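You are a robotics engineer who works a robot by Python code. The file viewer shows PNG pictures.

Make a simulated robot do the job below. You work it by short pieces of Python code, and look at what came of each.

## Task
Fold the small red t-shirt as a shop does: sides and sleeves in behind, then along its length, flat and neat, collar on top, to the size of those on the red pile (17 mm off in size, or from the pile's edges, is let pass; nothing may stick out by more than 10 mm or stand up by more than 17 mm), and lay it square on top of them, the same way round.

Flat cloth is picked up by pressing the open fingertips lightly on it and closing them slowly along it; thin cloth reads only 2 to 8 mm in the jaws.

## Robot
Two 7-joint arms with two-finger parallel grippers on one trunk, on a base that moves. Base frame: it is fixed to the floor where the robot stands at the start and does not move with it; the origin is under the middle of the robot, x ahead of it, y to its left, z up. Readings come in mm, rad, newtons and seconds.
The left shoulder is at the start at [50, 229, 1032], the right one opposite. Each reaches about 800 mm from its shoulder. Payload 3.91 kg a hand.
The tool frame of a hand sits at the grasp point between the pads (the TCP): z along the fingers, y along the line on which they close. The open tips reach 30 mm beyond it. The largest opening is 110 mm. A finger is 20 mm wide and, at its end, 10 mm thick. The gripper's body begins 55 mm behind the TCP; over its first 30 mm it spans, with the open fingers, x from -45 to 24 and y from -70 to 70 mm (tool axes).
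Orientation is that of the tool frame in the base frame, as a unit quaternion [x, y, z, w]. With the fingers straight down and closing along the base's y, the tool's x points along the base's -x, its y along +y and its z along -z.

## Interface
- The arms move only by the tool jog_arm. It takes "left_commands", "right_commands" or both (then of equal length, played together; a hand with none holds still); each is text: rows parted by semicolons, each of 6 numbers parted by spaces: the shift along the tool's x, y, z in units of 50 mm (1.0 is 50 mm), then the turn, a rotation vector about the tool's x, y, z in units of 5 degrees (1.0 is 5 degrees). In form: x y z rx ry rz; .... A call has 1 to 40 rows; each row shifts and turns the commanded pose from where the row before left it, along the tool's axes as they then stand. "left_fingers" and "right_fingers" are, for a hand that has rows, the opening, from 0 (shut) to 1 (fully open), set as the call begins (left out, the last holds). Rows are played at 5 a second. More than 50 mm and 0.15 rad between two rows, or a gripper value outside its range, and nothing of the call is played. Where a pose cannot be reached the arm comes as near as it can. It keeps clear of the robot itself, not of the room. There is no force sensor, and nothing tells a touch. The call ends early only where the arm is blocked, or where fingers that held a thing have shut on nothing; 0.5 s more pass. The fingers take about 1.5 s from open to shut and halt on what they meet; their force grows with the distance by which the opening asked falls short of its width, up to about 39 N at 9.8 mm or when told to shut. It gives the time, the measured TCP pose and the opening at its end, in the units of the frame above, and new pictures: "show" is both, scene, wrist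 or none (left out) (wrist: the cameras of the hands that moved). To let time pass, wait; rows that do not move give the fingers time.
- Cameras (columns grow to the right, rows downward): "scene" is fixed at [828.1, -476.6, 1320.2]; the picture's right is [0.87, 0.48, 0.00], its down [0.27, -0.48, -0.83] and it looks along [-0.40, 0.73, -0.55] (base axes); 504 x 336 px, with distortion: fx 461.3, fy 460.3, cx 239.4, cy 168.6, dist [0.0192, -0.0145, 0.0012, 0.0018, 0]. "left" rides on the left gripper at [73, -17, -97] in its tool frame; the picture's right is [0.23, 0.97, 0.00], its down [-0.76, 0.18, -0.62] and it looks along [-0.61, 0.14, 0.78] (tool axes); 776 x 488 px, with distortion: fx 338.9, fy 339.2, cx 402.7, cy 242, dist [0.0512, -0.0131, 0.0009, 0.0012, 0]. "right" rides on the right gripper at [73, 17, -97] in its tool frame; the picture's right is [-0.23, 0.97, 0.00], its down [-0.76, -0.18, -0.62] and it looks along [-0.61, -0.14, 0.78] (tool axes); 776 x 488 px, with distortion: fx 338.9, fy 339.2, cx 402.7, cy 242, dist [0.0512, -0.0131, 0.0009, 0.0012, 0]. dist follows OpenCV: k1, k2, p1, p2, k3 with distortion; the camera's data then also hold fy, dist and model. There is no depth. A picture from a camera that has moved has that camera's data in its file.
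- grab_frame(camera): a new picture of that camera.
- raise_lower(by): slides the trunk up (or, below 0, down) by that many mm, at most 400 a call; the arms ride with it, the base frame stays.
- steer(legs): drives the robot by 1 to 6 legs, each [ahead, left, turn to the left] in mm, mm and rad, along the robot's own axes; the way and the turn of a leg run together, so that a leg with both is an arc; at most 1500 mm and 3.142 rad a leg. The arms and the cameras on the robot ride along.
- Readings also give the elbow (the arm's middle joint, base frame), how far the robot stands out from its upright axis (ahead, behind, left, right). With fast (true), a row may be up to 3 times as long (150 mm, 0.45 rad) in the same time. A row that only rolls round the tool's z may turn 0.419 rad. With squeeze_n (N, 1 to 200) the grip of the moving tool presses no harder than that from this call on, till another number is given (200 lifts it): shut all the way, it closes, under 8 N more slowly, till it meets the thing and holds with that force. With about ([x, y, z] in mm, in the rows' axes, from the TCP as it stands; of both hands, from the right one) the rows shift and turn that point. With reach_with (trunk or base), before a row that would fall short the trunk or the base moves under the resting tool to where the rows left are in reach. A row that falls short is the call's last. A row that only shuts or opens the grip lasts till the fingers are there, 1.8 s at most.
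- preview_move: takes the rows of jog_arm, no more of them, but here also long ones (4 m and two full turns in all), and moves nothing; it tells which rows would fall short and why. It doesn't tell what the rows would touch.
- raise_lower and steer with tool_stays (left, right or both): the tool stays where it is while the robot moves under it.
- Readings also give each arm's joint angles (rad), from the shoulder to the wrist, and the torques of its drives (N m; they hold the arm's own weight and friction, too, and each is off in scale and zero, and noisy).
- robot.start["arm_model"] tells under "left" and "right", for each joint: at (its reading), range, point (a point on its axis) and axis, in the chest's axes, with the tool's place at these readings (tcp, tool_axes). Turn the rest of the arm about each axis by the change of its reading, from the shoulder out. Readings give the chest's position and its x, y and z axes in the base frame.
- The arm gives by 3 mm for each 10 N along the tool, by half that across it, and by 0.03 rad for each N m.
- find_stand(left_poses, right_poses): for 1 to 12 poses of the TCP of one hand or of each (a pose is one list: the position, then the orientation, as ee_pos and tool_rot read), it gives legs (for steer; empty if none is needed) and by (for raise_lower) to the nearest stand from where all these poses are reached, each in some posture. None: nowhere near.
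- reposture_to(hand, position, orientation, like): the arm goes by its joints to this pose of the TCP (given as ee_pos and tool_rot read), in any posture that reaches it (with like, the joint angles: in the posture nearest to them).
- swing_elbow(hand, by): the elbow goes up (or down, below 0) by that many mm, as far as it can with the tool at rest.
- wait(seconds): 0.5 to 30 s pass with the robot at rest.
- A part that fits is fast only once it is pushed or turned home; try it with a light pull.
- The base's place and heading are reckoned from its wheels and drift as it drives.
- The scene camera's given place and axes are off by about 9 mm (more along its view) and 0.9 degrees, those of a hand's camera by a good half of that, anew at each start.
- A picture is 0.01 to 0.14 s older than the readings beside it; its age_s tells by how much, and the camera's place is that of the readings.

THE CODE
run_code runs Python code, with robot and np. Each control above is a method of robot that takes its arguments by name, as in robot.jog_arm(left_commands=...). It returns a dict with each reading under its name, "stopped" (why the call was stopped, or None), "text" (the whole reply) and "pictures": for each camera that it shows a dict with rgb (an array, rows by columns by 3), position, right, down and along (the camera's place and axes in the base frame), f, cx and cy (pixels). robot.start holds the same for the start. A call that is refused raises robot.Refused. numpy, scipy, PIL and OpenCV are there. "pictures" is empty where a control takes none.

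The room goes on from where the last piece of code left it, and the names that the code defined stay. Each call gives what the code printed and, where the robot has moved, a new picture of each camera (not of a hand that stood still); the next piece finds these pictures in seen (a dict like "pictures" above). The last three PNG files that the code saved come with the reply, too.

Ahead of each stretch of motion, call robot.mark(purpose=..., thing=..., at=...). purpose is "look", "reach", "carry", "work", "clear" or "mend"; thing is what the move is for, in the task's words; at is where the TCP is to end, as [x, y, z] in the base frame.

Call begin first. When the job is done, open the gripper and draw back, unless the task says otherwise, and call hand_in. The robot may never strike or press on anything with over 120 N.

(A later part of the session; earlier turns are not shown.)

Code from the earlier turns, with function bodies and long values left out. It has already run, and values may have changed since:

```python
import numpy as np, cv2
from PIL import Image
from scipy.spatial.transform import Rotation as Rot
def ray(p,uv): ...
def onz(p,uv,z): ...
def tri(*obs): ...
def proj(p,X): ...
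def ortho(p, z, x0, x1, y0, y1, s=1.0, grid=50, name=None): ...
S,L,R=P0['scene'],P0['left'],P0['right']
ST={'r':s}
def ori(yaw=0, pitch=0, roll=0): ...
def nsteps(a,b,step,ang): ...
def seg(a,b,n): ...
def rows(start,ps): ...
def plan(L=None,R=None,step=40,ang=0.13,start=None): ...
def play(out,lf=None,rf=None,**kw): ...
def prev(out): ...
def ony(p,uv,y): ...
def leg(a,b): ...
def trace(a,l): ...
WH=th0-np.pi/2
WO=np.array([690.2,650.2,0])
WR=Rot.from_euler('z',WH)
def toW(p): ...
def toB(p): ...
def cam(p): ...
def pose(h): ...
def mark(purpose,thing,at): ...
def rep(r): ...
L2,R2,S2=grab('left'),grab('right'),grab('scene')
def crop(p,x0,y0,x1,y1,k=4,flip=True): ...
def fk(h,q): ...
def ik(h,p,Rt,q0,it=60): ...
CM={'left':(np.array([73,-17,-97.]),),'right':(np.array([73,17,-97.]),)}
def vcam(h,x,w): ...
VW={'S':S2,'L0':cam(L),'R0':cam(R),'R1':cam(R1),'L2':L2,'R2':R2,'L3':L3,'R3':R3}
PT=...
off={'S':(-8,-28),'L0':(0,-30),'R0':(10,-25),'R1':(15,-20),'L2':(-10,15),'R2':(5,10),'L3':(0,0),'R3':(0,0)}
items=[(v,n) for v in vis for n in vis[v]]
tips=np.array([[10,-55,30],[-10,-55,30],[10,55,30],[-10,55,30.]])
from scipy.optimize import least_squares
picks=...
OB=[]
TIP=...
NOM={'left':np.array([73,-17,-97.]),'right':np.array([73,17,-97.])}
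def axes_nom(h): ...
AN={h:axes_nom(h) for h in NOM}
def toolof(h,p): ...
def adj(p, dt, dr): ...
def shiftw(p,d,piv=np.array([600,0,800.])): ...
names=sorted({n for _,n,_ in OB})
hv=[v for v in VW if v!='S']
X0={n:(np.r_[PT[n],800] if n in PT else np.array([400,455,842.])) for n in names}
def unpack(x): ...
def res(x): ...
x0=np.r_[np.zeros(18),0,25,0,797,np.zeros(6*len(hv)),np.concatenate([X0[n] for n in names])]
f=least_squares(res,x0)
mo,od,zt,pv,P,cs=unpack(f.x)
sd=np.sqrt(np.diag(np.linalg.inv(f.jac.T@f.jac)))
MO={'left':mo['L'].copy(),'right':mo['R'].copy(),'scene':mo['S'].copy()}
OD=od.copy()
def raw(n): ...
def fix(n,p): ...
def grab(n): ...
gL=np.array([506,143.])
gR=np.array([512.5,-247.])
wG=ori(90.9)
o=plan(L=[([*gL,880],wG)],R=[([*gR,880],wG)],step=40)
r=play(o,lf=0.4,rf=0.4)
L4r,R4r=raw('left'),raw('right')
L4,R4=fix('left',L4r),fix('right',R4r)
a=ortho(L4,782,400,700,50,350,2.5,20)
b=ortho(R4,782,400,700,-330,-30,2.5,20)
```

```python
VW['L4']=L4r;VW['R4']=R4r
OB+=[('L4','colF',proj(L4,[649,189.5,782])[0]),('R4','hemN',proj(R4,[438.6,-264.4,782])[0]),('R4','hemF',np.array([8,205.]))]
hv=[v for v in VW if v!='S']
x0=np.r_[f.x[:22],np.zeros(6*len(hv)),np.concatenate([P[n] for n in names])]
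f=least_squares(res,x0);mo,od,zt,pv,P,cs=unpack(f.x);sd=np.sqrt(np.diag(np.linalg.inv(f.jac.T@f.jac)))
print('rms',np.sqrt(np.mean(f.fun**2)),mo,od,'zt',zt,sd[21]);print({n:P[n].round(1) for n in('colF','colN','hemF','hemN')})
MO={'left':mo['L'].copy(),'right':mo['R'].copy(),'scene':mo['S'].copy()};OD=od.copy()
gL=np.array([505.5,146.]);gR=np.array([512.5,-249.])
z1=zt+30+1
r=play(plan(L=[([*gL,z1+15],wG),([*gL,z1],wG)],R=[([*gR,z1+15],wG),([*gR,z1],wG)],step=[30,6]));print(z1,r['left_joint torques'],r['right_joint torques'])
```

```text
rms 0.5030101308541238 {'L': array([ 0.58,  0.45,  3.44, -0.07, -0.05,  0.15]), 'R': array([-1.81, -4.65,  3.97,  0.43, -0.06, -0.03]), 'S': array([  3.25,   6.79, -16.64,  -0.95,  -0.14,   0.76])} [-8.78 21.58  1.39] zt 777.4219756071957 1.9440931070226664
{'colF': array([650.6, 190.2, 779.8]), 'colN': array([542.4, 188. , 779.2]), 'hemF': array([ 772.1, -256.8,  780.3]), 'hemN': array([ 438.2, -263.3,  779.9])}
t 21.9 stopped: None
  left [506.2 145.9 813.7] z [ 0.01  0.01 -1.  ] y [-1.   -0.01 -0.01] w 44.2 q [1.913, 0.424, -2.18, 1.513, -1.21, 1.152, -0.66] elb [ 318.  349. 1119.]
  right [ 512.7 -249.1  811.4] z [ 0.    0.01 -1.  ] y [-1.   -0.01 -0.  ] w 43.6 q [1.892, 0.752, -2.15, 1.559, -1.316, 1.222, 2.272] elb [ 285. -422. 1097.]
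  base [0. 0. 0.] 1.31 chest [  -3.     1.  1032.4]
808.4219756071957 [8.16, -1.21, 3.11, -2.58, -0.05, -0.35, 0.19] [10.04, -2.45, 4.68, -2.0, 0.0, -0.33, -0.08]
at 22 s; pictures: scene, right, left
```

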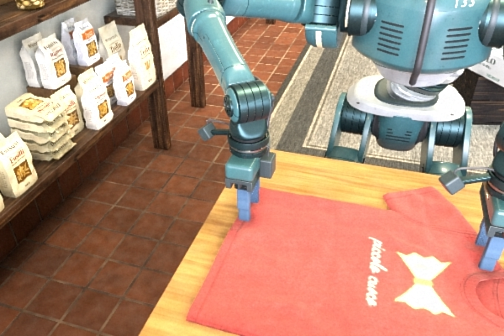

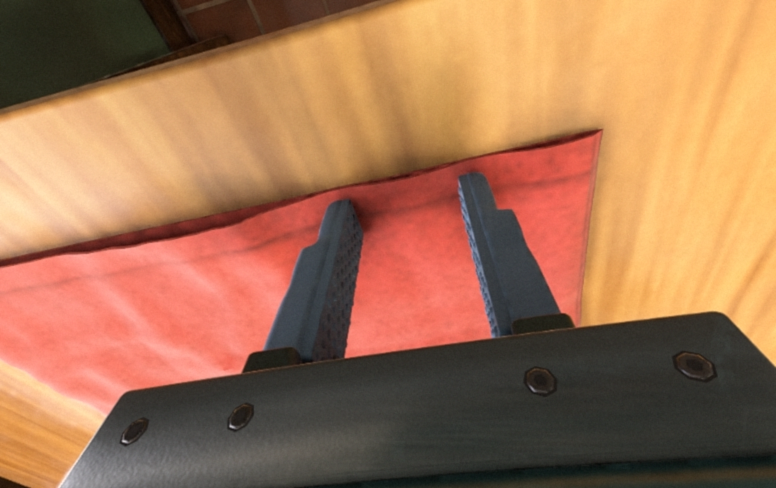

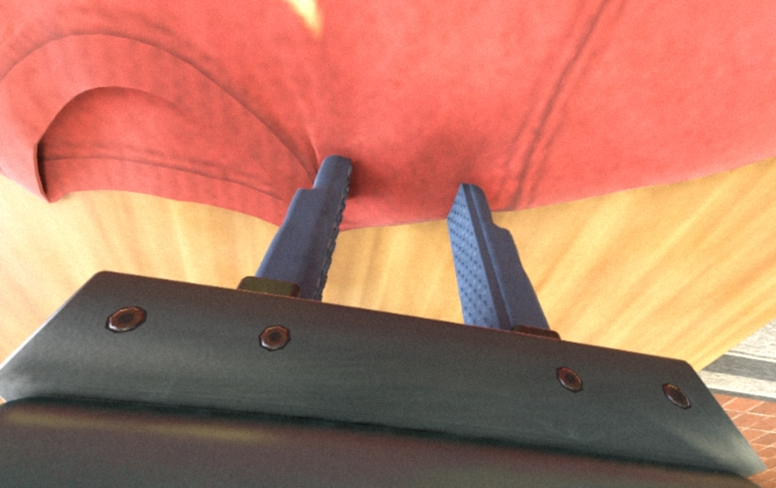

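```python
Z='0 0 0 0 0 0'
r=rep(robot.jog_arm(left_commands=Z,right_commands=Z,left_fingers=0,right_fingers=0,squeeze_n=7));print(r['left_joint torques'],r['right_joint torques'])
```

```text
t 25.1 stopped: None
  left [506.7 145.4 813.7] z [ 0.01 -0.01 -1.  ] y [-1.   -0.02 -0.01] w 4.5 q [1.909, 0.429, -2.175, 1.511, -1.208, 1.15, -0.661] elb [ 318.  350. 1117.]
  right [ 513.2 -248.5  811.8] z [ 0.01  0.01 -1.  ] y [-1.   -0.01 -0.01] w 5.3 q [1.894, 0.754, -2.149, 1.567, -1.326, 1.216, 2.281] elb [ 285. -422. 1097.]
  base [ 0.1 -0.   0. ] 1.31 chest [  -2.7    0.9 1032.1]
[7.86, -0.52, 2.87, -2.61, -0.08, -0.07, 0.18] [10.67, -1.48, 4.15, -1.42, 0.08, 0.15, 0.01]
at 25 s; pictures: scene, right, left
```

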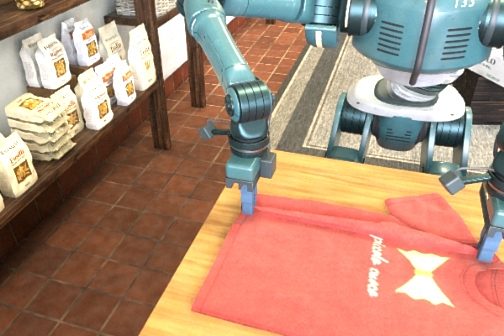

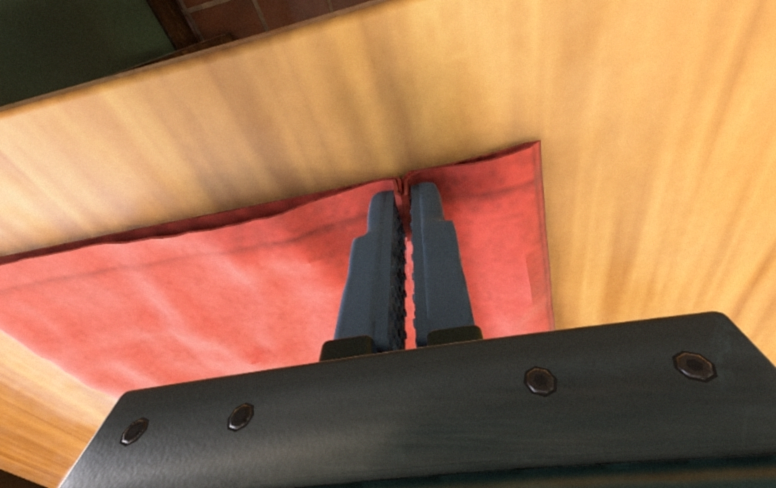

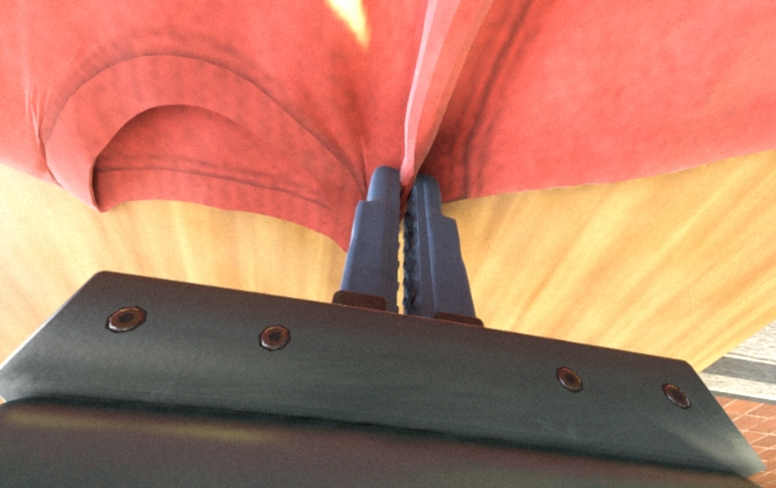

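```python
Image.fromarray(np.hstack([crop(seen['right'],345,140,465,260,7),crop(seen['left'],345,120,465,240,7)])).save('a.png')
Image.fromarray(crop(seen['scene'],170,150,504,336,4,False)).save('b.png')
```

```text
at 25 s; pictures: a.png, b.png
```

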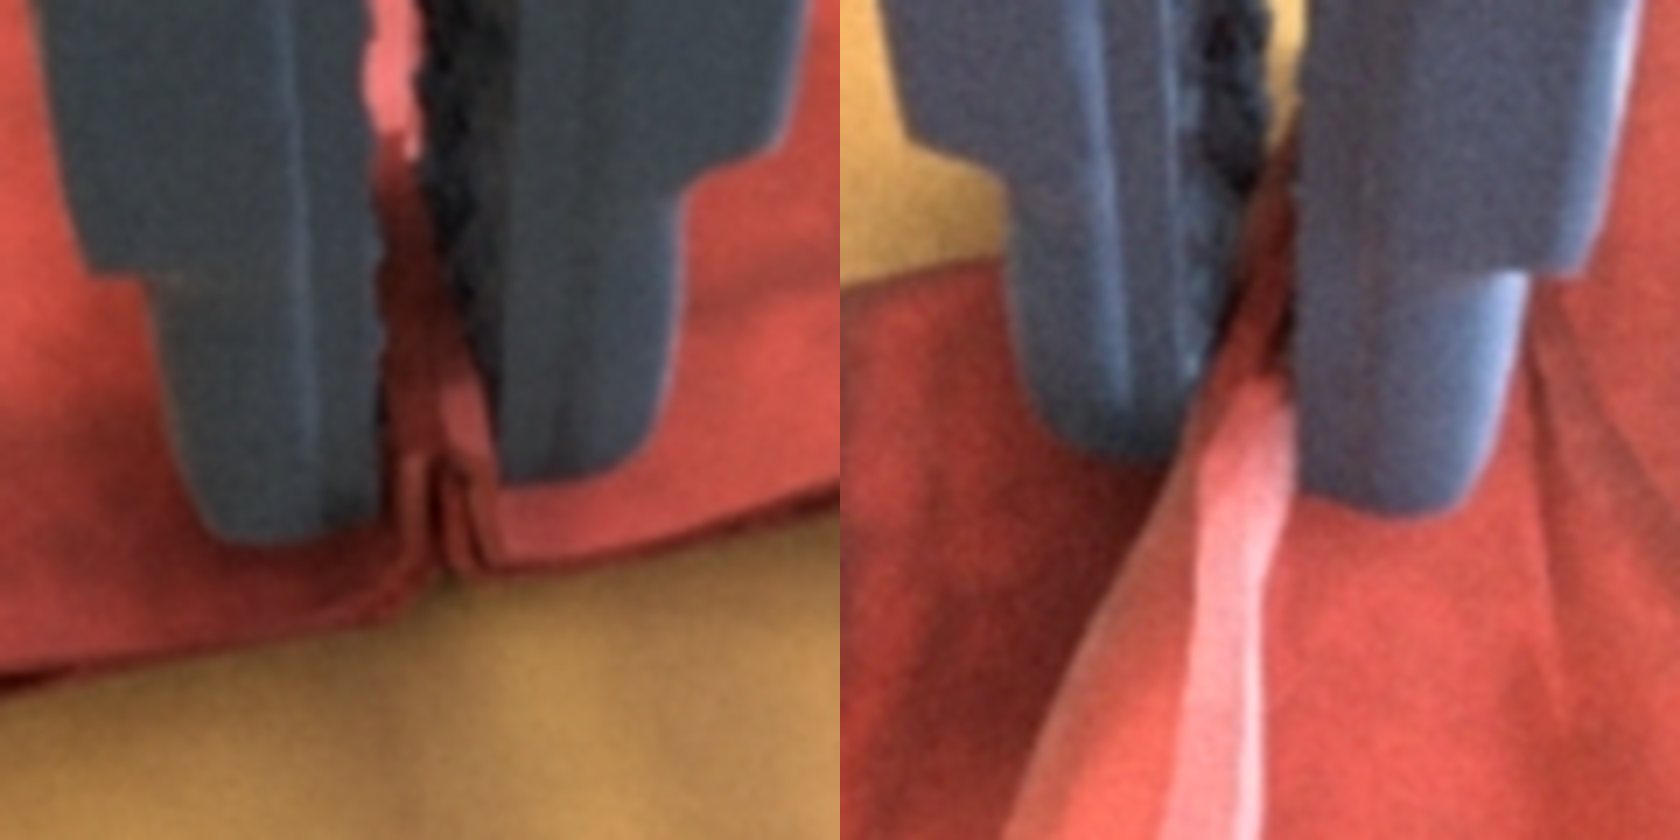

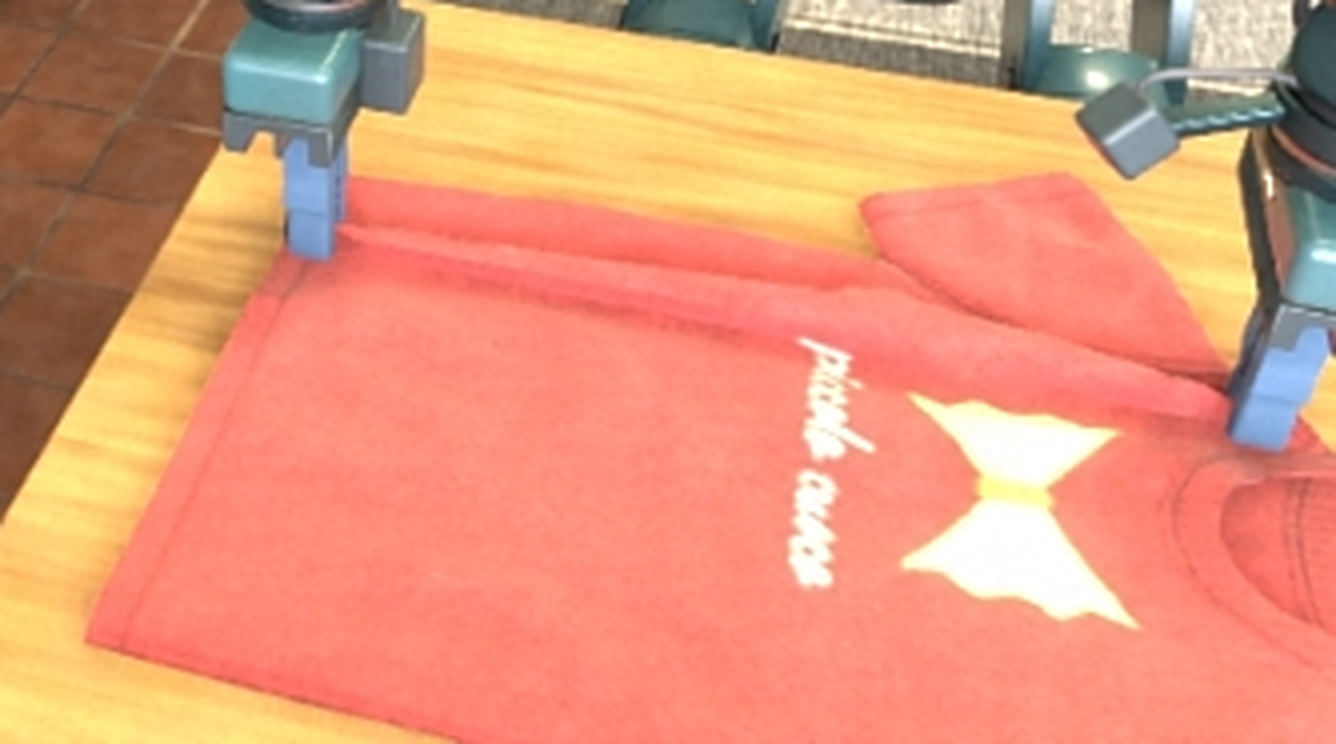

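```python
CMD={'left':(np.r_[gL,z1],wG),'right':(np.r_[gR,z1],wG)}
def plan(L=None,R=None,step=40,ang=0.13,start=None):
    W={h:w for h,w in (('left',L),('right',R)) if w}
    cur={h:(start or CMD)[h] for h in W};out={h:[] for h in W}
    for i in range(len(next(iter(W.values())))):
        st=step[i] if isinstance(step,(list,tuple)) else step
        n=max(nsteps(cur[h],W[h][i],st,ang) for h in W)
        for h in W:
            out[h]+=seg(cur[h],W[h][i],n);cur[h]=(np.array(W[h][i][0],float),W[h][i][1])
    return out
def sync():
    for h in CMD: CMD[h]=pose(h)
def play(out,lf=None,rf=None,**kw):
    a={h+'_commands':rows(CMD[h],ps) for h,ps in out.items()}
    if lf is not None:a['left_fingers']=lf
    if rf is not None:a['right_fingers']=rf
    r=rep(robot.jog_arm(**a,**kw))
    for h,ps in out.items():
        CMD[h]=ps[-1];print('  ',h,'off aim',(pose(h)[0]-CMD[h][0]).round(1),round(np.degrees((pose(h)[1].inv()*CMD[h][1]).magnitude()),1),'tq',r[h+'_joint torques'][:4])
    return r
def prev(out):
    print(robot.preview_move(**{h+'_commands':rows(CMD[h],ps) for h,ps in out.items()})['text'])
mark('work','small red t-shirt',[506,147,990])
r=play(plan(L=[([*gL,z1+12],wG),([506,147,990],wG)],R=[([*gR,z1+12],wG),([513,-249.5,990],wG)],step=[6,22]),squeeze_n=25)
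```

```text
t 27.5 stopped: None
  left [506.5 147.  990.9] z [ 0.  0. -1.] y [-1.   -0.02 -0.  ] w 3.8 q [2.168, 0.435, -2.023, 1.395, -1.014, 1.515, -0.754] elb [ 285.  350. 1188.]
  right [ 513.1 -250.2  990.3] z [ 0.  0. -1.] y [-1.   -0.01 -0.  ] w 3.6 q [2.175, 0.73, -2.028, 1.45, -1.134, 1.593, 2.203] elb [ 261. -416. 1164.]
  base [ 0.1 -0.   0. ] 1.31 chest [  -1.7    1.2 1032.6]
   left off aim [ 0.5 -0.   0.9] 0.2 tq [10.86, -0.87, 4.54, -3.85]
   right off aim [ 0.1 -0.7  0.3] 0.4 tq [12.69, -2.84, 5.7, -3.11]
at 28 s; pictures: scene, right, left
```

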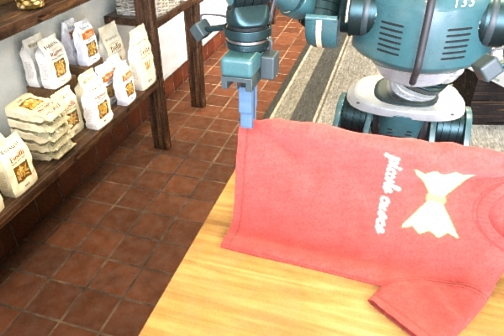

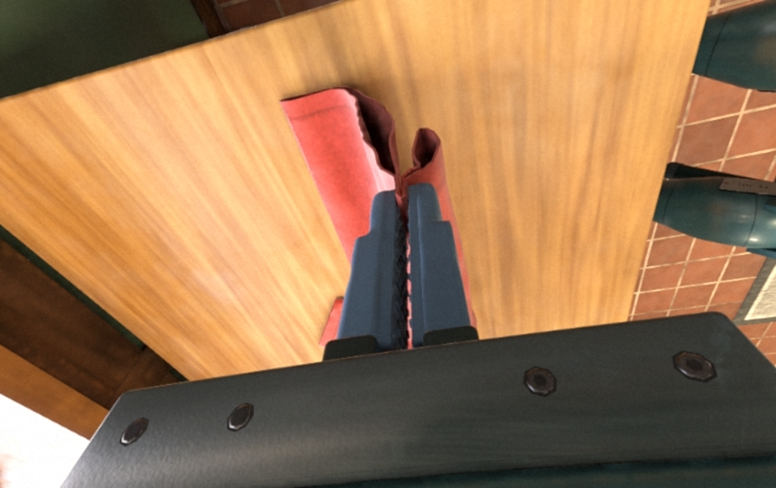

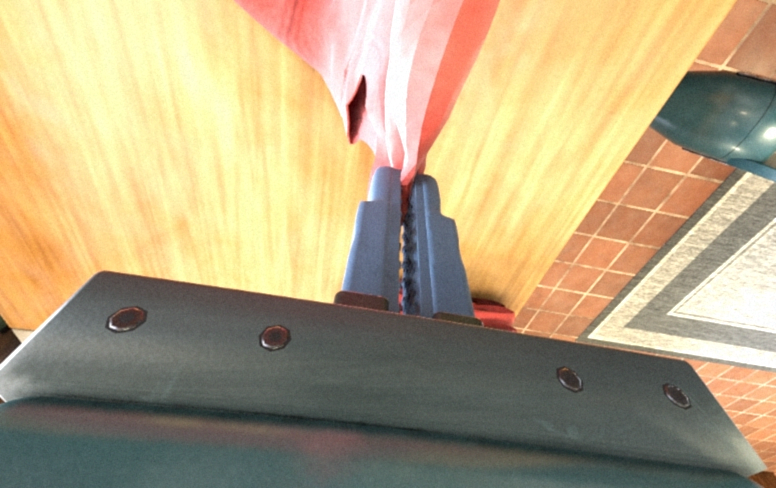

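```python
R5=grab('right');S5=grab('scene')
Image.fromarray(np.hstack([crop(R5,596,0,776,280,3,False),crop(VW['R3'],596,0,776,280,3,False)])).save('a.png')
def onx(p,uv,x):
    o,d=ray(p,uv); return o+d*(x-o[0])/d[0]
for x in(120,180,240): print(x,[onx(cs['S'],uv,x).round() for uv in((326,156),(364,160),(420,166),(466,176))])
print('leg foot',onz(cs['L0'],(411,30),0).round(),onz(cs['R0'],(355,85),0).round())
print('leg at z500/700', [onz(cs['L0'],uv,z).round() for uv,z in(((405,110),560),((437,110),560))])
print('hip/knee from first scene picture (robot frame at start)')
Sb=adj(S,MO['scene'][:3],MO['scene'][3:])
for y in(90,130,170): print(y,ony(Sb,(166,260),y).round(),ony(Sb,(100,198),y).round(),ony(Sb,(50,140),y).round(),ony(Sb,(72,70),y).round())
```

```text
120 [array([ 120., -161.,  672.]), array([120., -66., 679.]), array([120.,  66., 687.]), array([120., 170., 680.])]
180 [array([ 180., -154.,  710.]), array([180., -64., 717.]), array([180.,  59., 725.]), array([180., 158., 718.])]
240 [array([ 240., -147.,  749.]), array([240., -63., 754.]), array([240.,  53., 762.]), array([240., 145., 756.])]
leg foot [ 335. -294.    0.] [ 924. -284.    0.]
leg at z500/700 [array([ 353., -258.,  560.]), array([ 301., -261.,  560.])]
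hip/knee from first scene picture (robot frame at start)
90 [318.  90. 549.] [145.  90. 668.] [ 25.  90. 791.] [150.  90. 982.]
130 [282. 130. 496.] [ 97. 130. 623.] [-31. 130. 754.] [103. 130. 959.]
170 [246. 170. 442.] [ 50. 170. 577.] [-87. 170. 718.] [ 55. 170. 935.]
at 28 s; pictures: a.png
```

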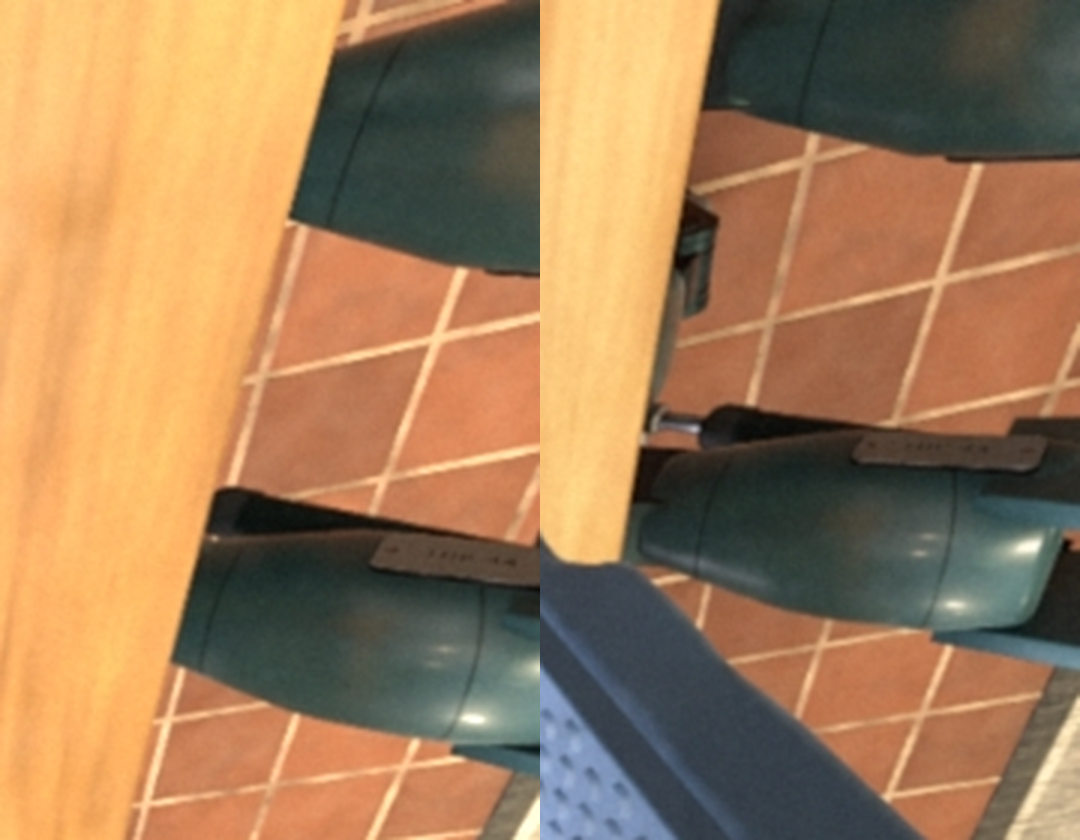

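```python
def chk(h,seq,trunk=0,q=None,base=(0,0,0),pr=True):
    q=np.array(ST['r'][h+'_joint angles']) if q is None else q
    Rb=Rot.from_euler('z',base[2],degrees=True)
    for p,w in seq:
        pp=Rb.inv().apply(np.array(p,float)-[base[0],base[1],1032+trunk]);q,e,pts=ik(h,pp,Rb.inv()*w,q)
        if pr:print(h,np.round(p),'err %.1f'%e,q.round(2),'elb',(pts[3]+[0,0,1032+trunk]).round())
    return q
def tl(yaw,fwd,head=0,side=0):
    # finger lean toward the robot's front (heading head), after a yaw
    a=np.radians(head);return Rot.from_rotvec(np.radians(fwd)*np.array([np.sin(a),-np.cos(a),0]))*Rot.from_rotvec(np.radians(side)*np.array([np.cos(a),np.sin(a),0]))*ori(yaw)
for tr in(0,40):
  for h,y in(('left',273),('right',-123)):
    chk(h,[([430,y,1100],tl(90,20)),([380,y,1185],tl(90,40)),([300,y,1150],tl(90,35)),([420,y,1020],tl(90,15)),([520,y,900],tl(90,0)),([570,y,825],tl(90,-15))],tr)
o=plan(L=[([470,190,1100],tl(90,20)),([400,273,1190],tl(90,40))],R=[([470,-206.5,1100],tl(90,20)),([400,-123.5,1190],tl(90,40))],step=25);prev(o)
```

```text
left [ 430  273 1100] err 0.0 [ 2.38  1.   -1.76  1.84 -1.28  1.7  -0.74] elb [ 180.  479. 1163.]
left [ 380  273 1185] err 0.0 [ 2.49  1.09 -1.52  1.99 -1.37  1.76 -0.65] elb [ 147.  495. 1161.]
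left [ 300  273 1150] err 0.0 [ 2.53  1.21 -1.42  2.21 -1.17  1.87 -0.51] elb [ 120.  512. 1138.]
left [ 420  273 1020] err 0.0 [ 2.2   1.09 -1.74  1.99 -1.35  1.65 -0.68] elb [ 183.  494. 1125.]
left [520 273 900] err 0.0 [ 1.85  0.81 -1.81  1.49 -1.38  1.56 -0.92] elb [ 270.  440. 1090.]
left [570 273 825] err 0.0 [ 1.64  0.48 -1.85  0.86 -1.27  1.67 -1.22] elb [ 333.  356. 1047.]
right [ 430 -123 1100] err 0.0 [ 2.47  0.59 -1.87  1.79 -1.12  1.5   2.69] elb [ 222. -384. 1239.]
right [ 380 -123 1185] err 0.0 [ 2.61  0.66 -1.66  1.94 -1.28  1.59  2.84] elb [ 182. -403. 1252.]
right [ 300 -123 1150] err 0.0 [ 2.77  0.71 -1.68  2.15 -1.05  1.56  2.97] elb [ 142. -416. 1262.]
right [ 420 -123 1020] err 0.0 [ 2.37  0.62 -1.94  1.94 -1.17  1.39  2.77] elb [ 239. -393. 1217.]
right [ 520 -123  900] err 0.0 [ 1.92  0.45 -1.91  1.44 -1.24  1.44  2.48] elb [ 323. -347. 1123.]
right [ 570 -123  825] err 0.0 [ 1.64  0.18 -1.86  0.78 -1.18  1.65  2.13] elb [ 358. -267. 1048.]
left [ 430  273 1100] err 0.0 [ 2.29  1.06 -1.75  1.93 -1.35  1.65 -0.7 ] elb [ 180.  489. 1182.]
left [ 380  273 1185] err 0.0 [ 2.41  1.16 -1.51  2.11 -1.42  1.71 -0.61] elb [ 144.  506. 1178.]
left [ 300  273 1150] err 0.0 [ 2.44  1.29 -1.39  2.33 -1.22  1.82 -0.48] elb [ 115.  521. 1154.]
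left [ 420  273 1020] err 0.0 [ 2.08  1.13 -1.71  2.06 -1.44  1.6  -0.65] elb [ 184.  500. 1143.]
left [520 273 900] err 0.0 [ 1.74  0.82 -1.77  1.51 -1.45  1.51 -0.9 ] elb [ 273.  443. 1107.]
left [570 273 825] err 0.0 [ 1.55  0.47 -1.81  0.83 -1.33  1.63 -1.23] elb [ 334.  353. 1062.]
right [ 430 -123 1100] err 0.0 [ 2.42  0.61 -1.89  1.88 -1.19  1.43  2.75] elb [ 230. -392. 1266.]
right [ 380 -123 1185] err 0.0 [ 2.57  0.69 -1.69  2.06 -1.33  1.53  2.92] elb [ 189. -412. 1282.]
right [ 300 -123 1150] err 0.0 [ 2.87  0.71 -1.85  2.27 -1.06  1.4   2.97] elb [ 122. -416. 1309.]
right [ 420 -123 1020] err 0.0 [ 2.31  0.63 -1.97  2.   -1.26  1.32  2.83] elb [ 250. -396. 1242.]
right [ 520 -123  900] err 0.0 [ 1.82  0.46 -1.89  1.46 -1.32  1.4   2.51] elb [ 329. -350. 1136.]
right [ 570 -123  825] err 0.0 [ 1.55  0.17 -1.83  0.75 -1.25  1.61  2.12] elb [ 359. -263. 1061.]
every row is in reach
at 28 s; pictures: scene
```

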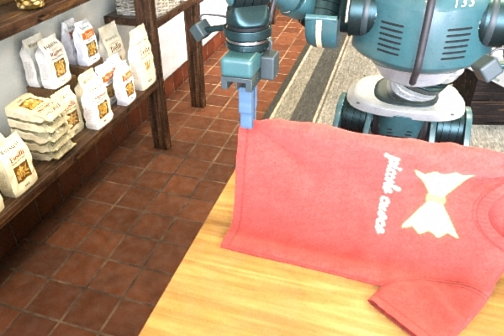

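```python
mark('work','small red t-shirt',[395,282,1185])
o=plan(L=[([485,165,1100],tl(91,18)),([440,220,1165],tl(91.3,33)),([395,282,1185],tl(91.3,40))],R=[([493,-231.5,1100],tl(91,18)),([449,-176.5,1165],tl(91.3,33)),([404,-114.5,1185],tl(91.3,40))],step=20)
r=play(o)
a=np.array([0,0,np.radians(1.31)]);m=np.array([-20,-500,np.radians(32)]);g=np.array([570,-316-340,np.radians(90.8)])
l1,l2=leg(a,m),leg(m,g);T=np.vstack([trace(a,l1),trace(m,l2)])
def body(T):
    o=[]
    for x,y,h in T:
        Rm=np.array([[np.cos(h),-np.sin(h)],[np.sin(h),np.cos(h)]])
        k=np.array([[300,165],[300,65],[300,-65],[300,-165],[100,180],[0,200]])@Rm.T+[x,y]
        b=np.array([[-300,200],[-300,-200]])@Rm.T+[x,y];hd=np.array([[400,273],[400,-123]])@Rm.T+[x,y]
        o.append([x,y,np.degrees(h),np.linalg.norm(k-[327,-285],axis=1).min(),b[:,1].min(),*hd.ravel()])
    return np.array(o)
print(l1,l2);print(body(T)[::12].round())
```

```text
t 31.8 stopped: None
  left [ 395.4  281.5 1185.9] z [ 0.64  0.   -0.77] y [-0.77 -0.02 -0.64] w 3.8 q [2.677, 1.049, -1.806, 1.925, -1.33, 1.611, -0.707] elb [ 119.  492. 1183.]
  right [ 404.  -116.1 1185. ] z [ 0.65  0.   -0.76] y [-0.76 -0.02 -0.65] w 3.6 q [2.663, 0.63, -1.789, 1.881, -1.271, 1.504, 2.775] elb [ 180. -392. 1262.]
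  base [ 0.1 -0.   0. ] 1.31 chest [  -1.7    0.8 1031.6]
   left off aim [ 0.4 -0.5  0.9] 0.3 tq [5.16, -4.79, 3.95, -4.27]
   right off aim [ 0.  -1.6  0. ] 0.4 tq [7.48, -1.46, 4.43, -4.77]
[-164.42362873569962, -478.99753435205184, 0.5356415474370597] [152.0479060057141, -619.5165744035315, 1.0262536001726659]
[[   -2.    -5.     2.   126.  -213.   391.   279.   402.  -116.]
 [  -18.   -63.     5.    90.  -290.   355.   245.   392.  -149.]
 [  -30.  -123.     9.    58.  -367.   322.   209.   384.  -182.]
 [  -39.  -183.    13.    38.  -444.   292.   171.   378.  -215.]
 [  -43.  -244.    16.    49.  -520.   264.   131.   375.  -249.]
 [  -44.  -304.    20.    71.  -595.   238.    89.   374.  -283.]
 [  -41.  -365.    24.    70.  -669.   215.    46.   375.  -317.]
 [  -34.  -425.    27.    88.  -741.   195.     1.   378.  -351.]
 [  -23.  -485.    31.   117.  -811.   178.   -45.   383.  -384.]
 [   23.  -538.    37.   107.  -879.   176.   -79.   416.  -394.]
 [   85.  -582.    44.    83.  -935.   181.  -108.   457.  -391.]
 [  153.  -619.    51.    70.  -978.   189.  -136.   498.  -383.]
 [  224.  -646.    58.    72. -1007.   200.  -163.   538.  -370.]
 [  298.  -665.    66.    67. -1021.   215.  -188.   576.  -352.]
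 [  374.  -675.    73.    58. -1021.   233.  -211.   611.  -330.]
 [  450.  -675.    80.    67. -1006.   254.  -232.   643.  -304.]
 [  526.  -666.    87.    89.  -977.   277.  -251.   672.  -273.]]
at 32 s; pictures: scene, right, left
```

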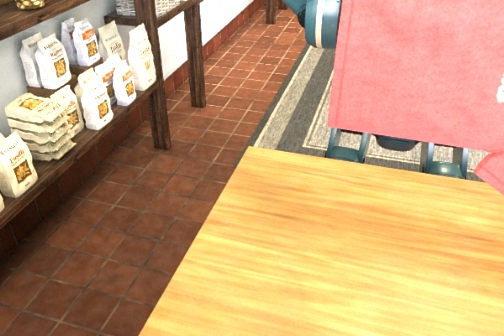

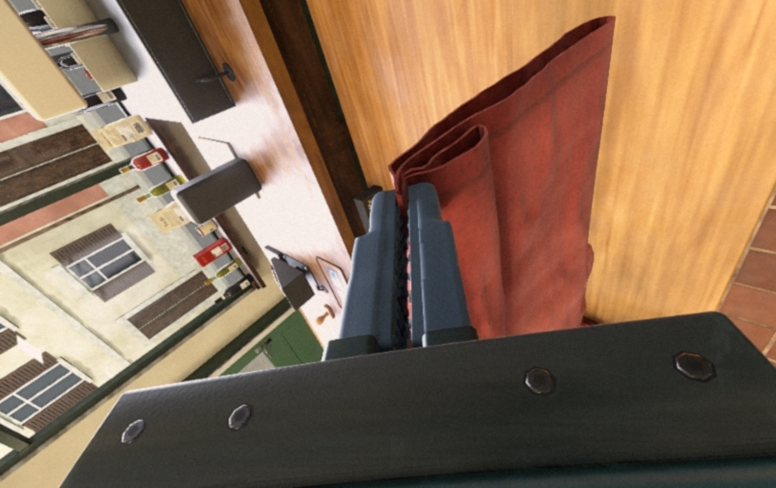

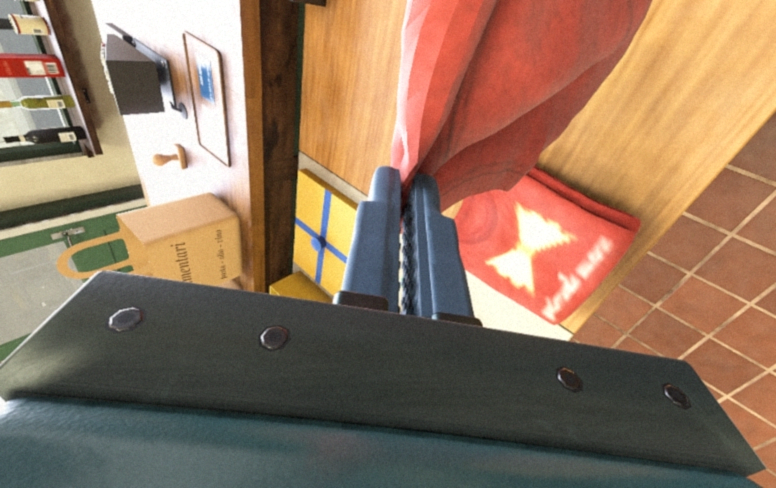

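```python
g=np.array([570,-316-350,np.radians(90.8)]);best=[]
for mx in range(-200,60,20):
  for my in range(-680,-300,30):
    for mh in range(20,70,6):
        m=np.array([mx,my,np.radians(mh)]);l1,l2=leg(a,m),leg(m,g);B=body(np.vstack([trace(a,l1),trace(m,l2)])[::5])
        if B[:,4].min()>-1050: best.append((min(B[:,3].min(),97)-0.05*(np.hypot(*l1[:2])+np.hypot(*l2[:2])),mx,my,mh))
best.sort(reverse=True);print(best[:3])
m=np.array([best[0][1],best[0][2],np.radians(best[0][3])]);l1,l2=leg(a,m),leg(m,g);print(l1,l2);print(body(np.vstack([trace(a,l1),trace(m,l2)]))[::12].round())
```

```text
[(np.float64(24.434336001638897), -20, -680, 68), (np.float64(24.402699180263696), -40, -680, 68), (np.float64(23.64845725853631), -60, -680, 68)]
[-426.8115049881223, -580.1907800210533, 1.1639600781550186] [123.10302089291416, -581.1836111075329, 0.397935069454707]
[[   -4.    -6.     2.   127.  -216.   386.   281.   400.  -115.]
 [  -48.   -80.    10.   107.  -329.   299.   258.   368.  -132.]
 [  -81.  -160.    18.    93.  -443.   216.   223.   338.  -154.]
 [ -102.  -244.    26.    90.  -555.   138.   177.   311.  -179.]
 [ -112.  -330.    34.    99.  -663.    67.   120.   289.  -208.]
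 [ -109.  -416.    42.   116.  -765.     6.    54.   271.  -240.]
 [  -95.  -501.    50.   138.  -860.   -47.   -19.   257.  -274.]
 [  -68.  -584.    58.   163.  -944.   -88.  -100.   248.  -310.]
 [  -31.  -661.    66.   190. -1017.  -118.  -185.   244.  -346.]
 [   33.  -688.    70.   181. -1039.   -87.  -219.   285.  -354.]
 [  104.  -697.    73.   161. -1042.   -39.  -234.   339.  -351.]
 [  175.  -701.    76.   143. -1042.    10.  -246.   394.  -345.]
 [  246.  -703.    78.   139. -1037.    60.  -256.   448.  -336.]
 [  317.  -701.    81.   113. -1028.   110.  -263.   501.  -325.]
 [  388.  -696.    84.   109. -1016.   161.  -268.   554.  -311.]
 [  459.  -687.    86.    93.  -998.   211.  -271.   606.  -295.]
 [  529.  -675.    89.    97.  -977.   262.  -271.   658.  -276.]]
at 32 s; pictures: none, as the robot has not moved
```

```python
mark('work','small red t-shirt',[297,-266,1185])
r=rep(robot.steer(legs=[l1,l2]));sync()
L6,R6,S6=grab('left'),grab('right'),grab('scene')
ims=[ortho(p,777.5,100,1000,-500,400,0.7,100) for p in (S6,L6,R6)]
Image.fromarray(np.hstack(ims)).save('a.png')
```

```text
t 42.8 stopped: None
  left [ 309.9 -270.9 1185.6] z [ 0.02  0.64 -0.76] y [-0.01 -0.76 -0.65] w 3.8 q [2.679, 1.051, -1.806, 1.93, -1.337, 1.607, -0.705] elb [  90. -540. 1183.]
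  right [ 707.1 -276.2 1185.2] z [ 0.02  0.65 -0.76] y [-0.01 -0.76 -0.65] w 3.6 q [2.663, 0.63, -1.789, 1.881, -1.271, 1.504, 2.775] elb [ 975. -509. 1262.]
  base [ 578.6 -681.8    0. ] 88.97 chest [ 575.8 -677.6 1031.5]
at 43 s; pictures: scene, right, left, a.png
```

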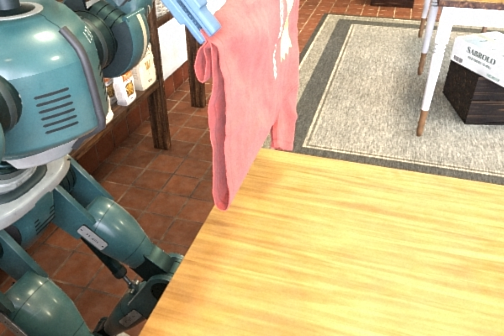

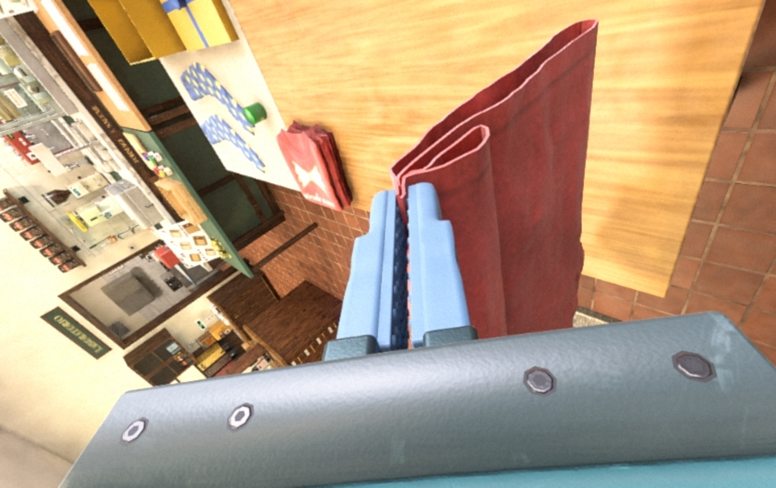

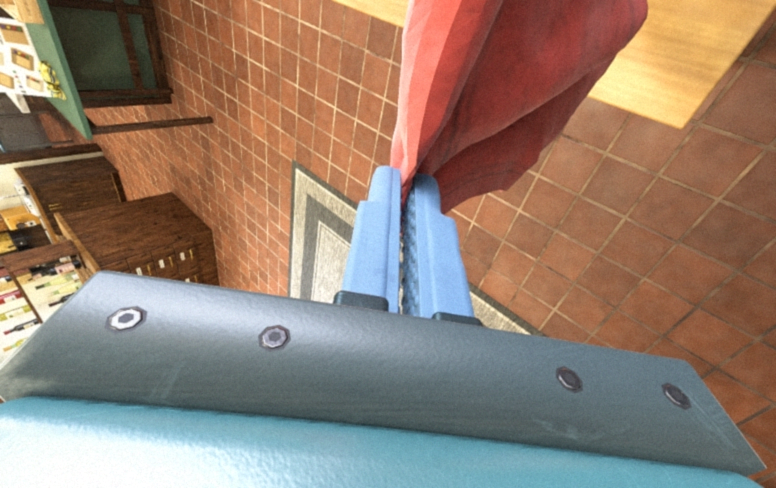

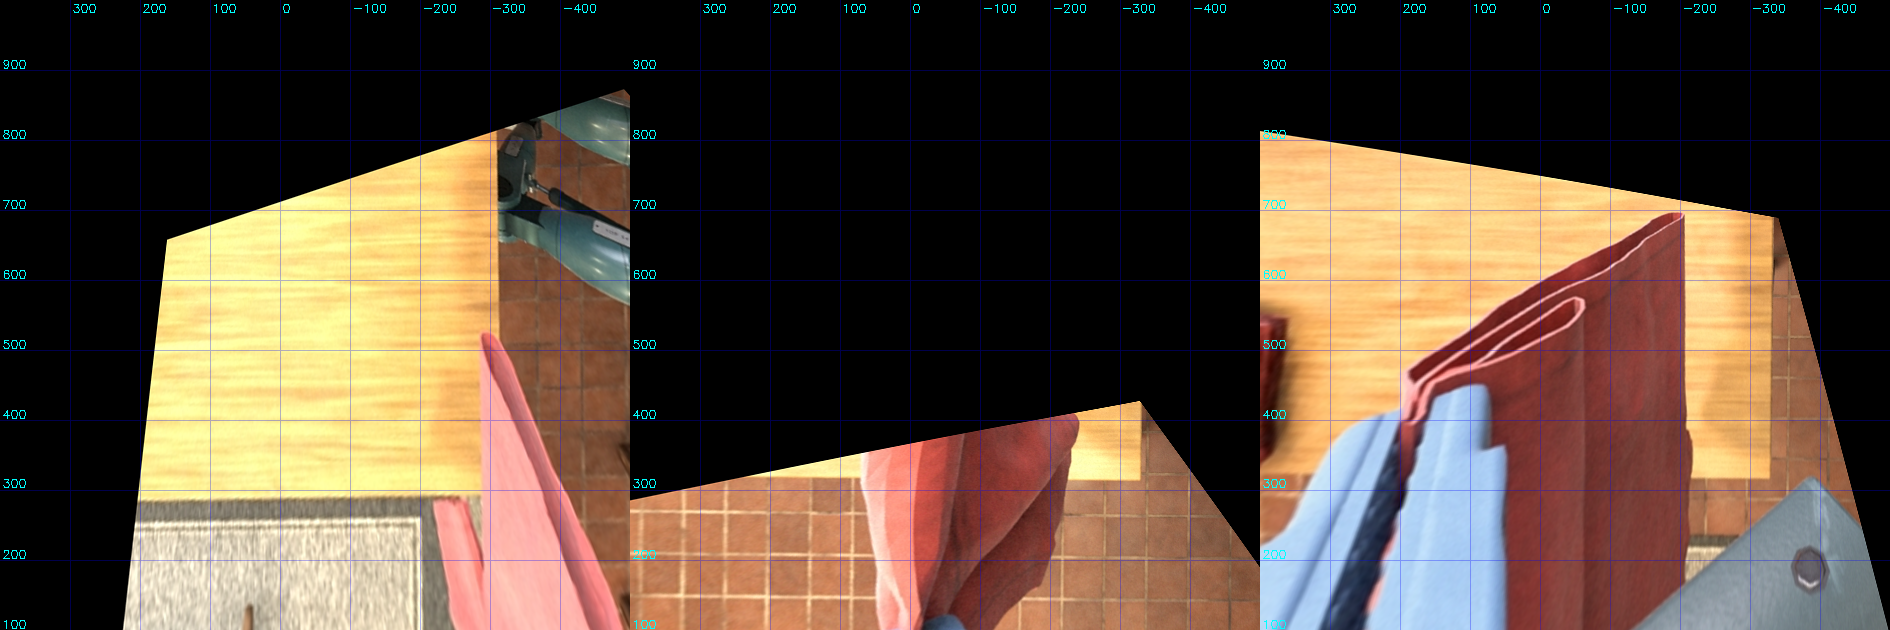

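```python
CT=np.array([290,-315,0.])
def toT(p,corner,ang):
    r_=Rot.from_euler('z',-ang,degrees=True);q=dict(p);q['position']=r_.apply(p['position']-np.r_[corner,0])+CT
    for k in('right','down','along'):q[k]=r_.apply(p[k])
    return q
print(P['tabN'],P['tabF']);a2=0.5*(np.degrees(np.arctan2(*(P['tabF']-P['tabN'])[[1,0]]))+0.7)
SC=toT(cs['S'],P['tabN'][:2],a2);PL3=toT(cs['L3'],P['tabN'][:2],a2)
def anchor(corner,ang):
    global WH,WO,WR
    b=toB(np.r_[corner,0]);old={h:(toB(CMD[h][0]),WR*CMD[h][1]) for h in CMD}
    WH=WH+np.radians(ang);WR=Rot.from_euler('z',WH);WO=b-WR.apply(CT)
    for h in CMD:CMD[h]=(toW(old[h][0]),WR.inv()*old[h][1])
def grab(n):
    if n=='scene':
        q=dict(SC);q['rgb']=robot.grab_frame(camera=n)['pictures'][n]['rgb'];return q
    return fix(n,raw(n))
cL,cR=onz(L6,(682,128),777.5),onz(R6,(666,297),777.5);print(cL,cR)
e1=onz(R6,(757,20),777.5);e2=onz(L6,(345,13),777.5);e3=onz(R6,(300,192),777.5);print(e1,e2,e3)
anchor((cL[:2]+cR[:2])/2,-0.65);rep(ST['r'])
L6,R6,S6=grab('left'),grab('right'),grab('scene')
ims=[ortho(p,777.5,200,800,-400,400,0.8,50) for p in (S6,L6,R6)]
Image.fromarray(np.hstack(ims)).save('a.png')
print('hem low corner',tri((S6,(221,210)),(R6,(594,20))))
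print('sleeve at x=330..400',[onx(S6,(283,150),x).round() for x in(330,370,410)])
Image.fromarray(crop(S6,150,0,350,230,4,False)).save('b.png')
```

```text
[ 291.86 -318.97  777.38] [ 970.5  -305.43  777.39]
[ 315.12 -328.77  777.5 ] [ 319.31 -330.07  777.5 ]
[ 675.67 -332.39  777.5 ] [308.34 200.56 777.5 ] [323.36 670.54 777.5 ]
t 42.8 stopped: None
  left [ 282.  -256.6 1185.6] z [ 0.01  0.65 -0.76] y [ 0.   -0.76 -0.65] w 3.8 q [2.679, 1.051, -1.806, 1.93, -1.337, 1.607, -0.705] elb [  65. -528. 1183.]
  right [ 679.2 -257.4 1185.2] z [ 0.01  0.65 -0.76] y [-0.   -0.76 -0.65] w 3.6 q [2.663, 0.63, -1.789, 1.881, -1.271, 1.504, 2.775] elb [ 950. -487. 1262.]
  base [ 555.3 -664.4    0. ] 89.62 chest [ 552.5 -660.2 1031.5]
hem low corner (array([ 694.1, -228.9,  926.4]), [0.3, 0.3])
sleeve at x=330..400 [array([ 330., -224.,  804.]), array([ 370., -216.,  829.]), array([ 410., -207.,  855.])]
at 43 s; pictures: a.png, b.png
```

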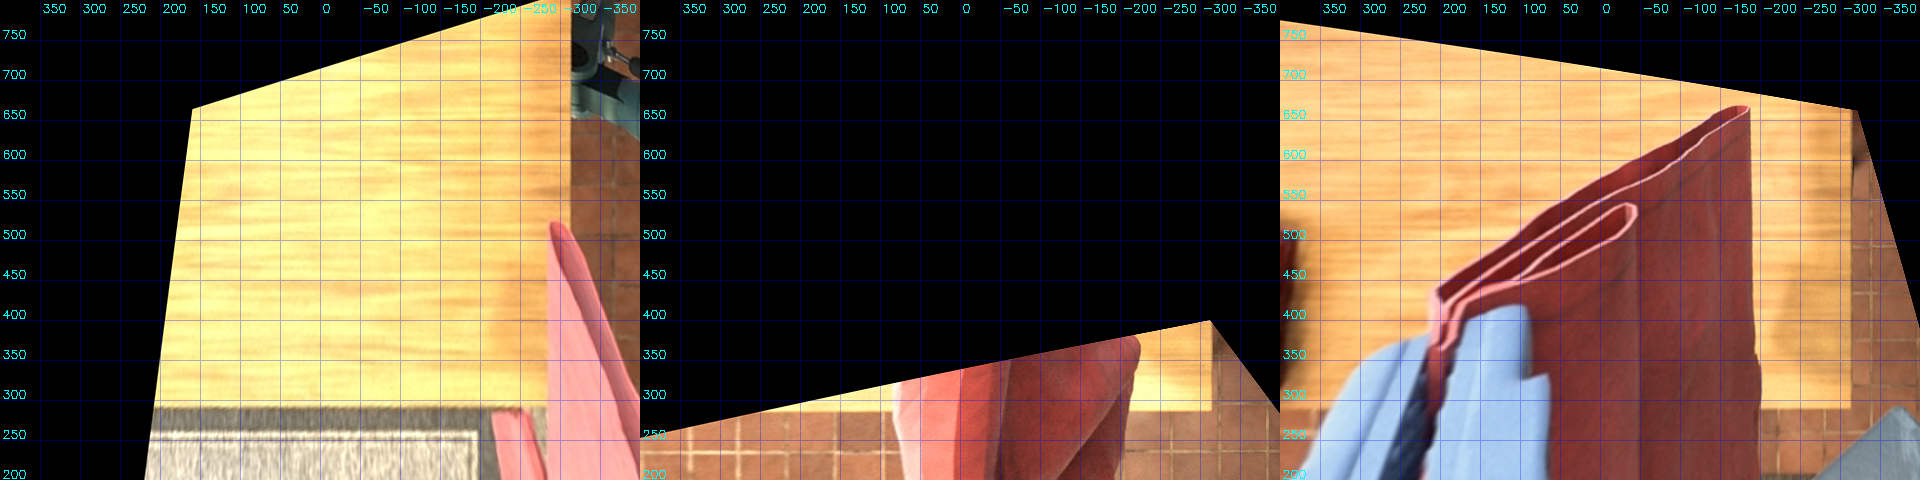

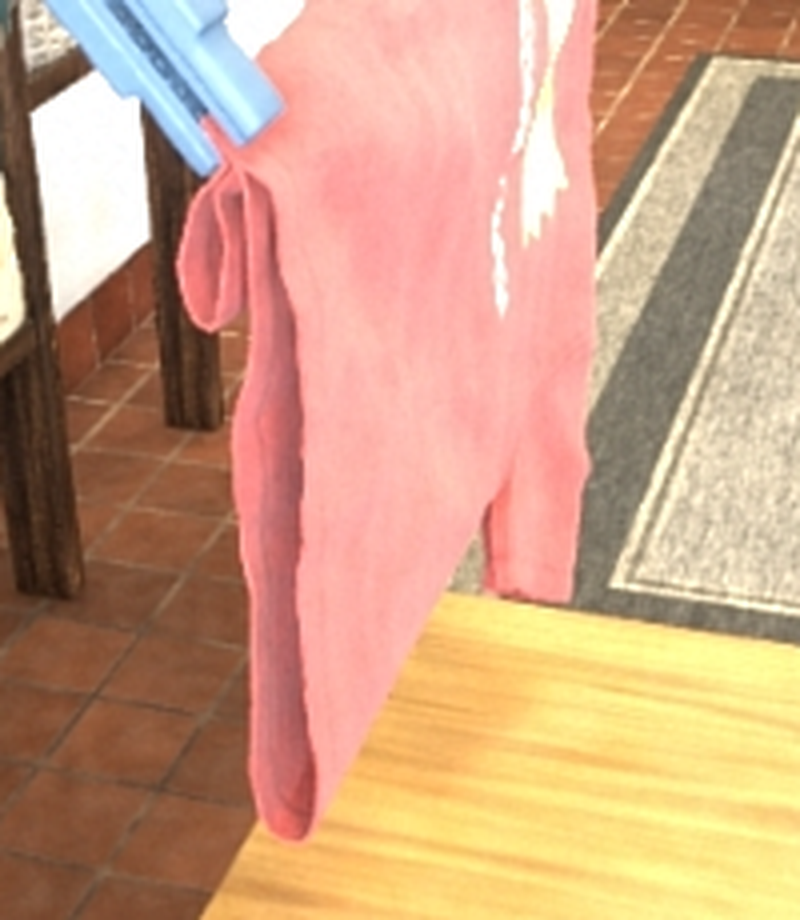

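```python
def E(fwd,side=0): return tl(180,fwd,90,side)
print(E(40).apply([0,0,1]),E(40).apply([0,1,0]),np.degrees((E(40).inv()*pose('left')[1]).magnitude()))
way=[(-320,1160,30),(-352,1110,18),(-355,1060,12),(-352,1022,10)]
o=plan(L=[([282,y,z],E(t)) for y,z,t in way],R=[([679,y,z],E(t)) for y,z,t in way],step=16);print(len(o['left']));prev(o)
for h in o: chk(h,o[h][2::3],0,base=(553,-661,89.6))
```

```text
[ 0.    0.64 -0.77] [-0.   -0.77 -0.64] 0.6348832654225591
16
every row is in reach
left [ 282. -295. 1170.] err 0.0 [ 2.52  1.1  -1.56  2.   -1.28  1.8  -0.63] elb [ 143.  496. 1161.]
left [ 282. -328. 1148.] err 0.0 [ 2.54  1.13 -1.57  2.06 -1.16  1.86 -0.57] elb [ 134.  501. 1156.]
left [ 282. -352. 1110.] err 0.0 [ 2.52  1.17 -1.61  2.14 -1.05  1.89 -0.52] elb [ 131.  507. 1144.]
left [ 282. -354. 1072.] err 0.0 [ 2.45  1.21 -1.64  2.2  -1.06  1.86 -0.51] elb [ 132.  513. 1129.]
left [ 282. -353. 1035.] err 0.0 [ 2.37  1.25 -1.67  2.27 -1.11  1.81 -0.5 ] elb [ 133.  517. 1114.]
right [ 679. -295. 1170.] err 0.0 [ 2.63  0.66 -1.7   1.94 -1.17  1.59  2.83] elb [ 177. -403. 1256.]
right [ 679. -328. 1148.] err 0.0 [ 2.68  0.68 -1.74  2.01 -1.02  1.58  2.85] elb [ 166. -408. 1258.]
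right [ 679. -352. 1110.] err 0.0 [ 2.7   0.68 -1.82  2.08 -0.89  1.54  2.87] elb [ 163. -410. 1258.]
right [ 679. -354. 1072.] err 0.0 [ 2.67  0.68 -1.89  2.14 -0.88  1.46  2.88] elb [ 170. -410. 1254.]
right [ 679. -353. 1035.] err 0.0 [ 2.64  0.67 -1.97  2.2  -0.9   1.37  2.89] elb [ 179. -408. 1251.]
at 43 s; pictures: scene
```

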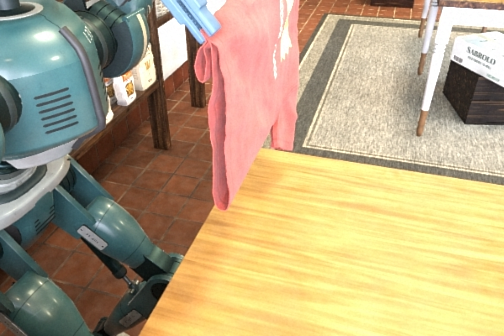

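```python
mark('work','small red t-shirt',[282,-352,1022])
r=play(o)
Image.fromarray(crop(seen['scene'],80,0,330,336,3,False)).save('b.png')
```

```text
t 46.8 stopped: None
  left [ 282.  -352.4 1021.3] z [ 0.    0.17 -0.98] y [-0.   -0.98 -0.17] w 3.8 q [2.536, 1.251, -1.897, 2.292, -1.108, 1.731, -0.532] elb [  36. -537. 1123.]
  right [ 678.9 -352.9 1022.2] z [ 0.    0.18 -0.98] y [-0.   -0.98 -0.18] w 3.5 q [2.492, 0.709, -1.838, 2.231, -0.988, 1.438, 2.974] elb [ 969. -457. 1226.]
  base [ 555.4 -664.3    0. ] 89.62 chest [ 552.9 -660.2 1031.5]
   left off aim [ 0.  -0.4 -0.7] 0.3 tq [5.2, -4.21, 4.27, -3.87]
   right off aim [-0.1 -0.9  0.2] 0.3 tq [6.93, -2.08, 3.95, -4.46]
at 47 s; pictures: scene, right, left, b.png
```

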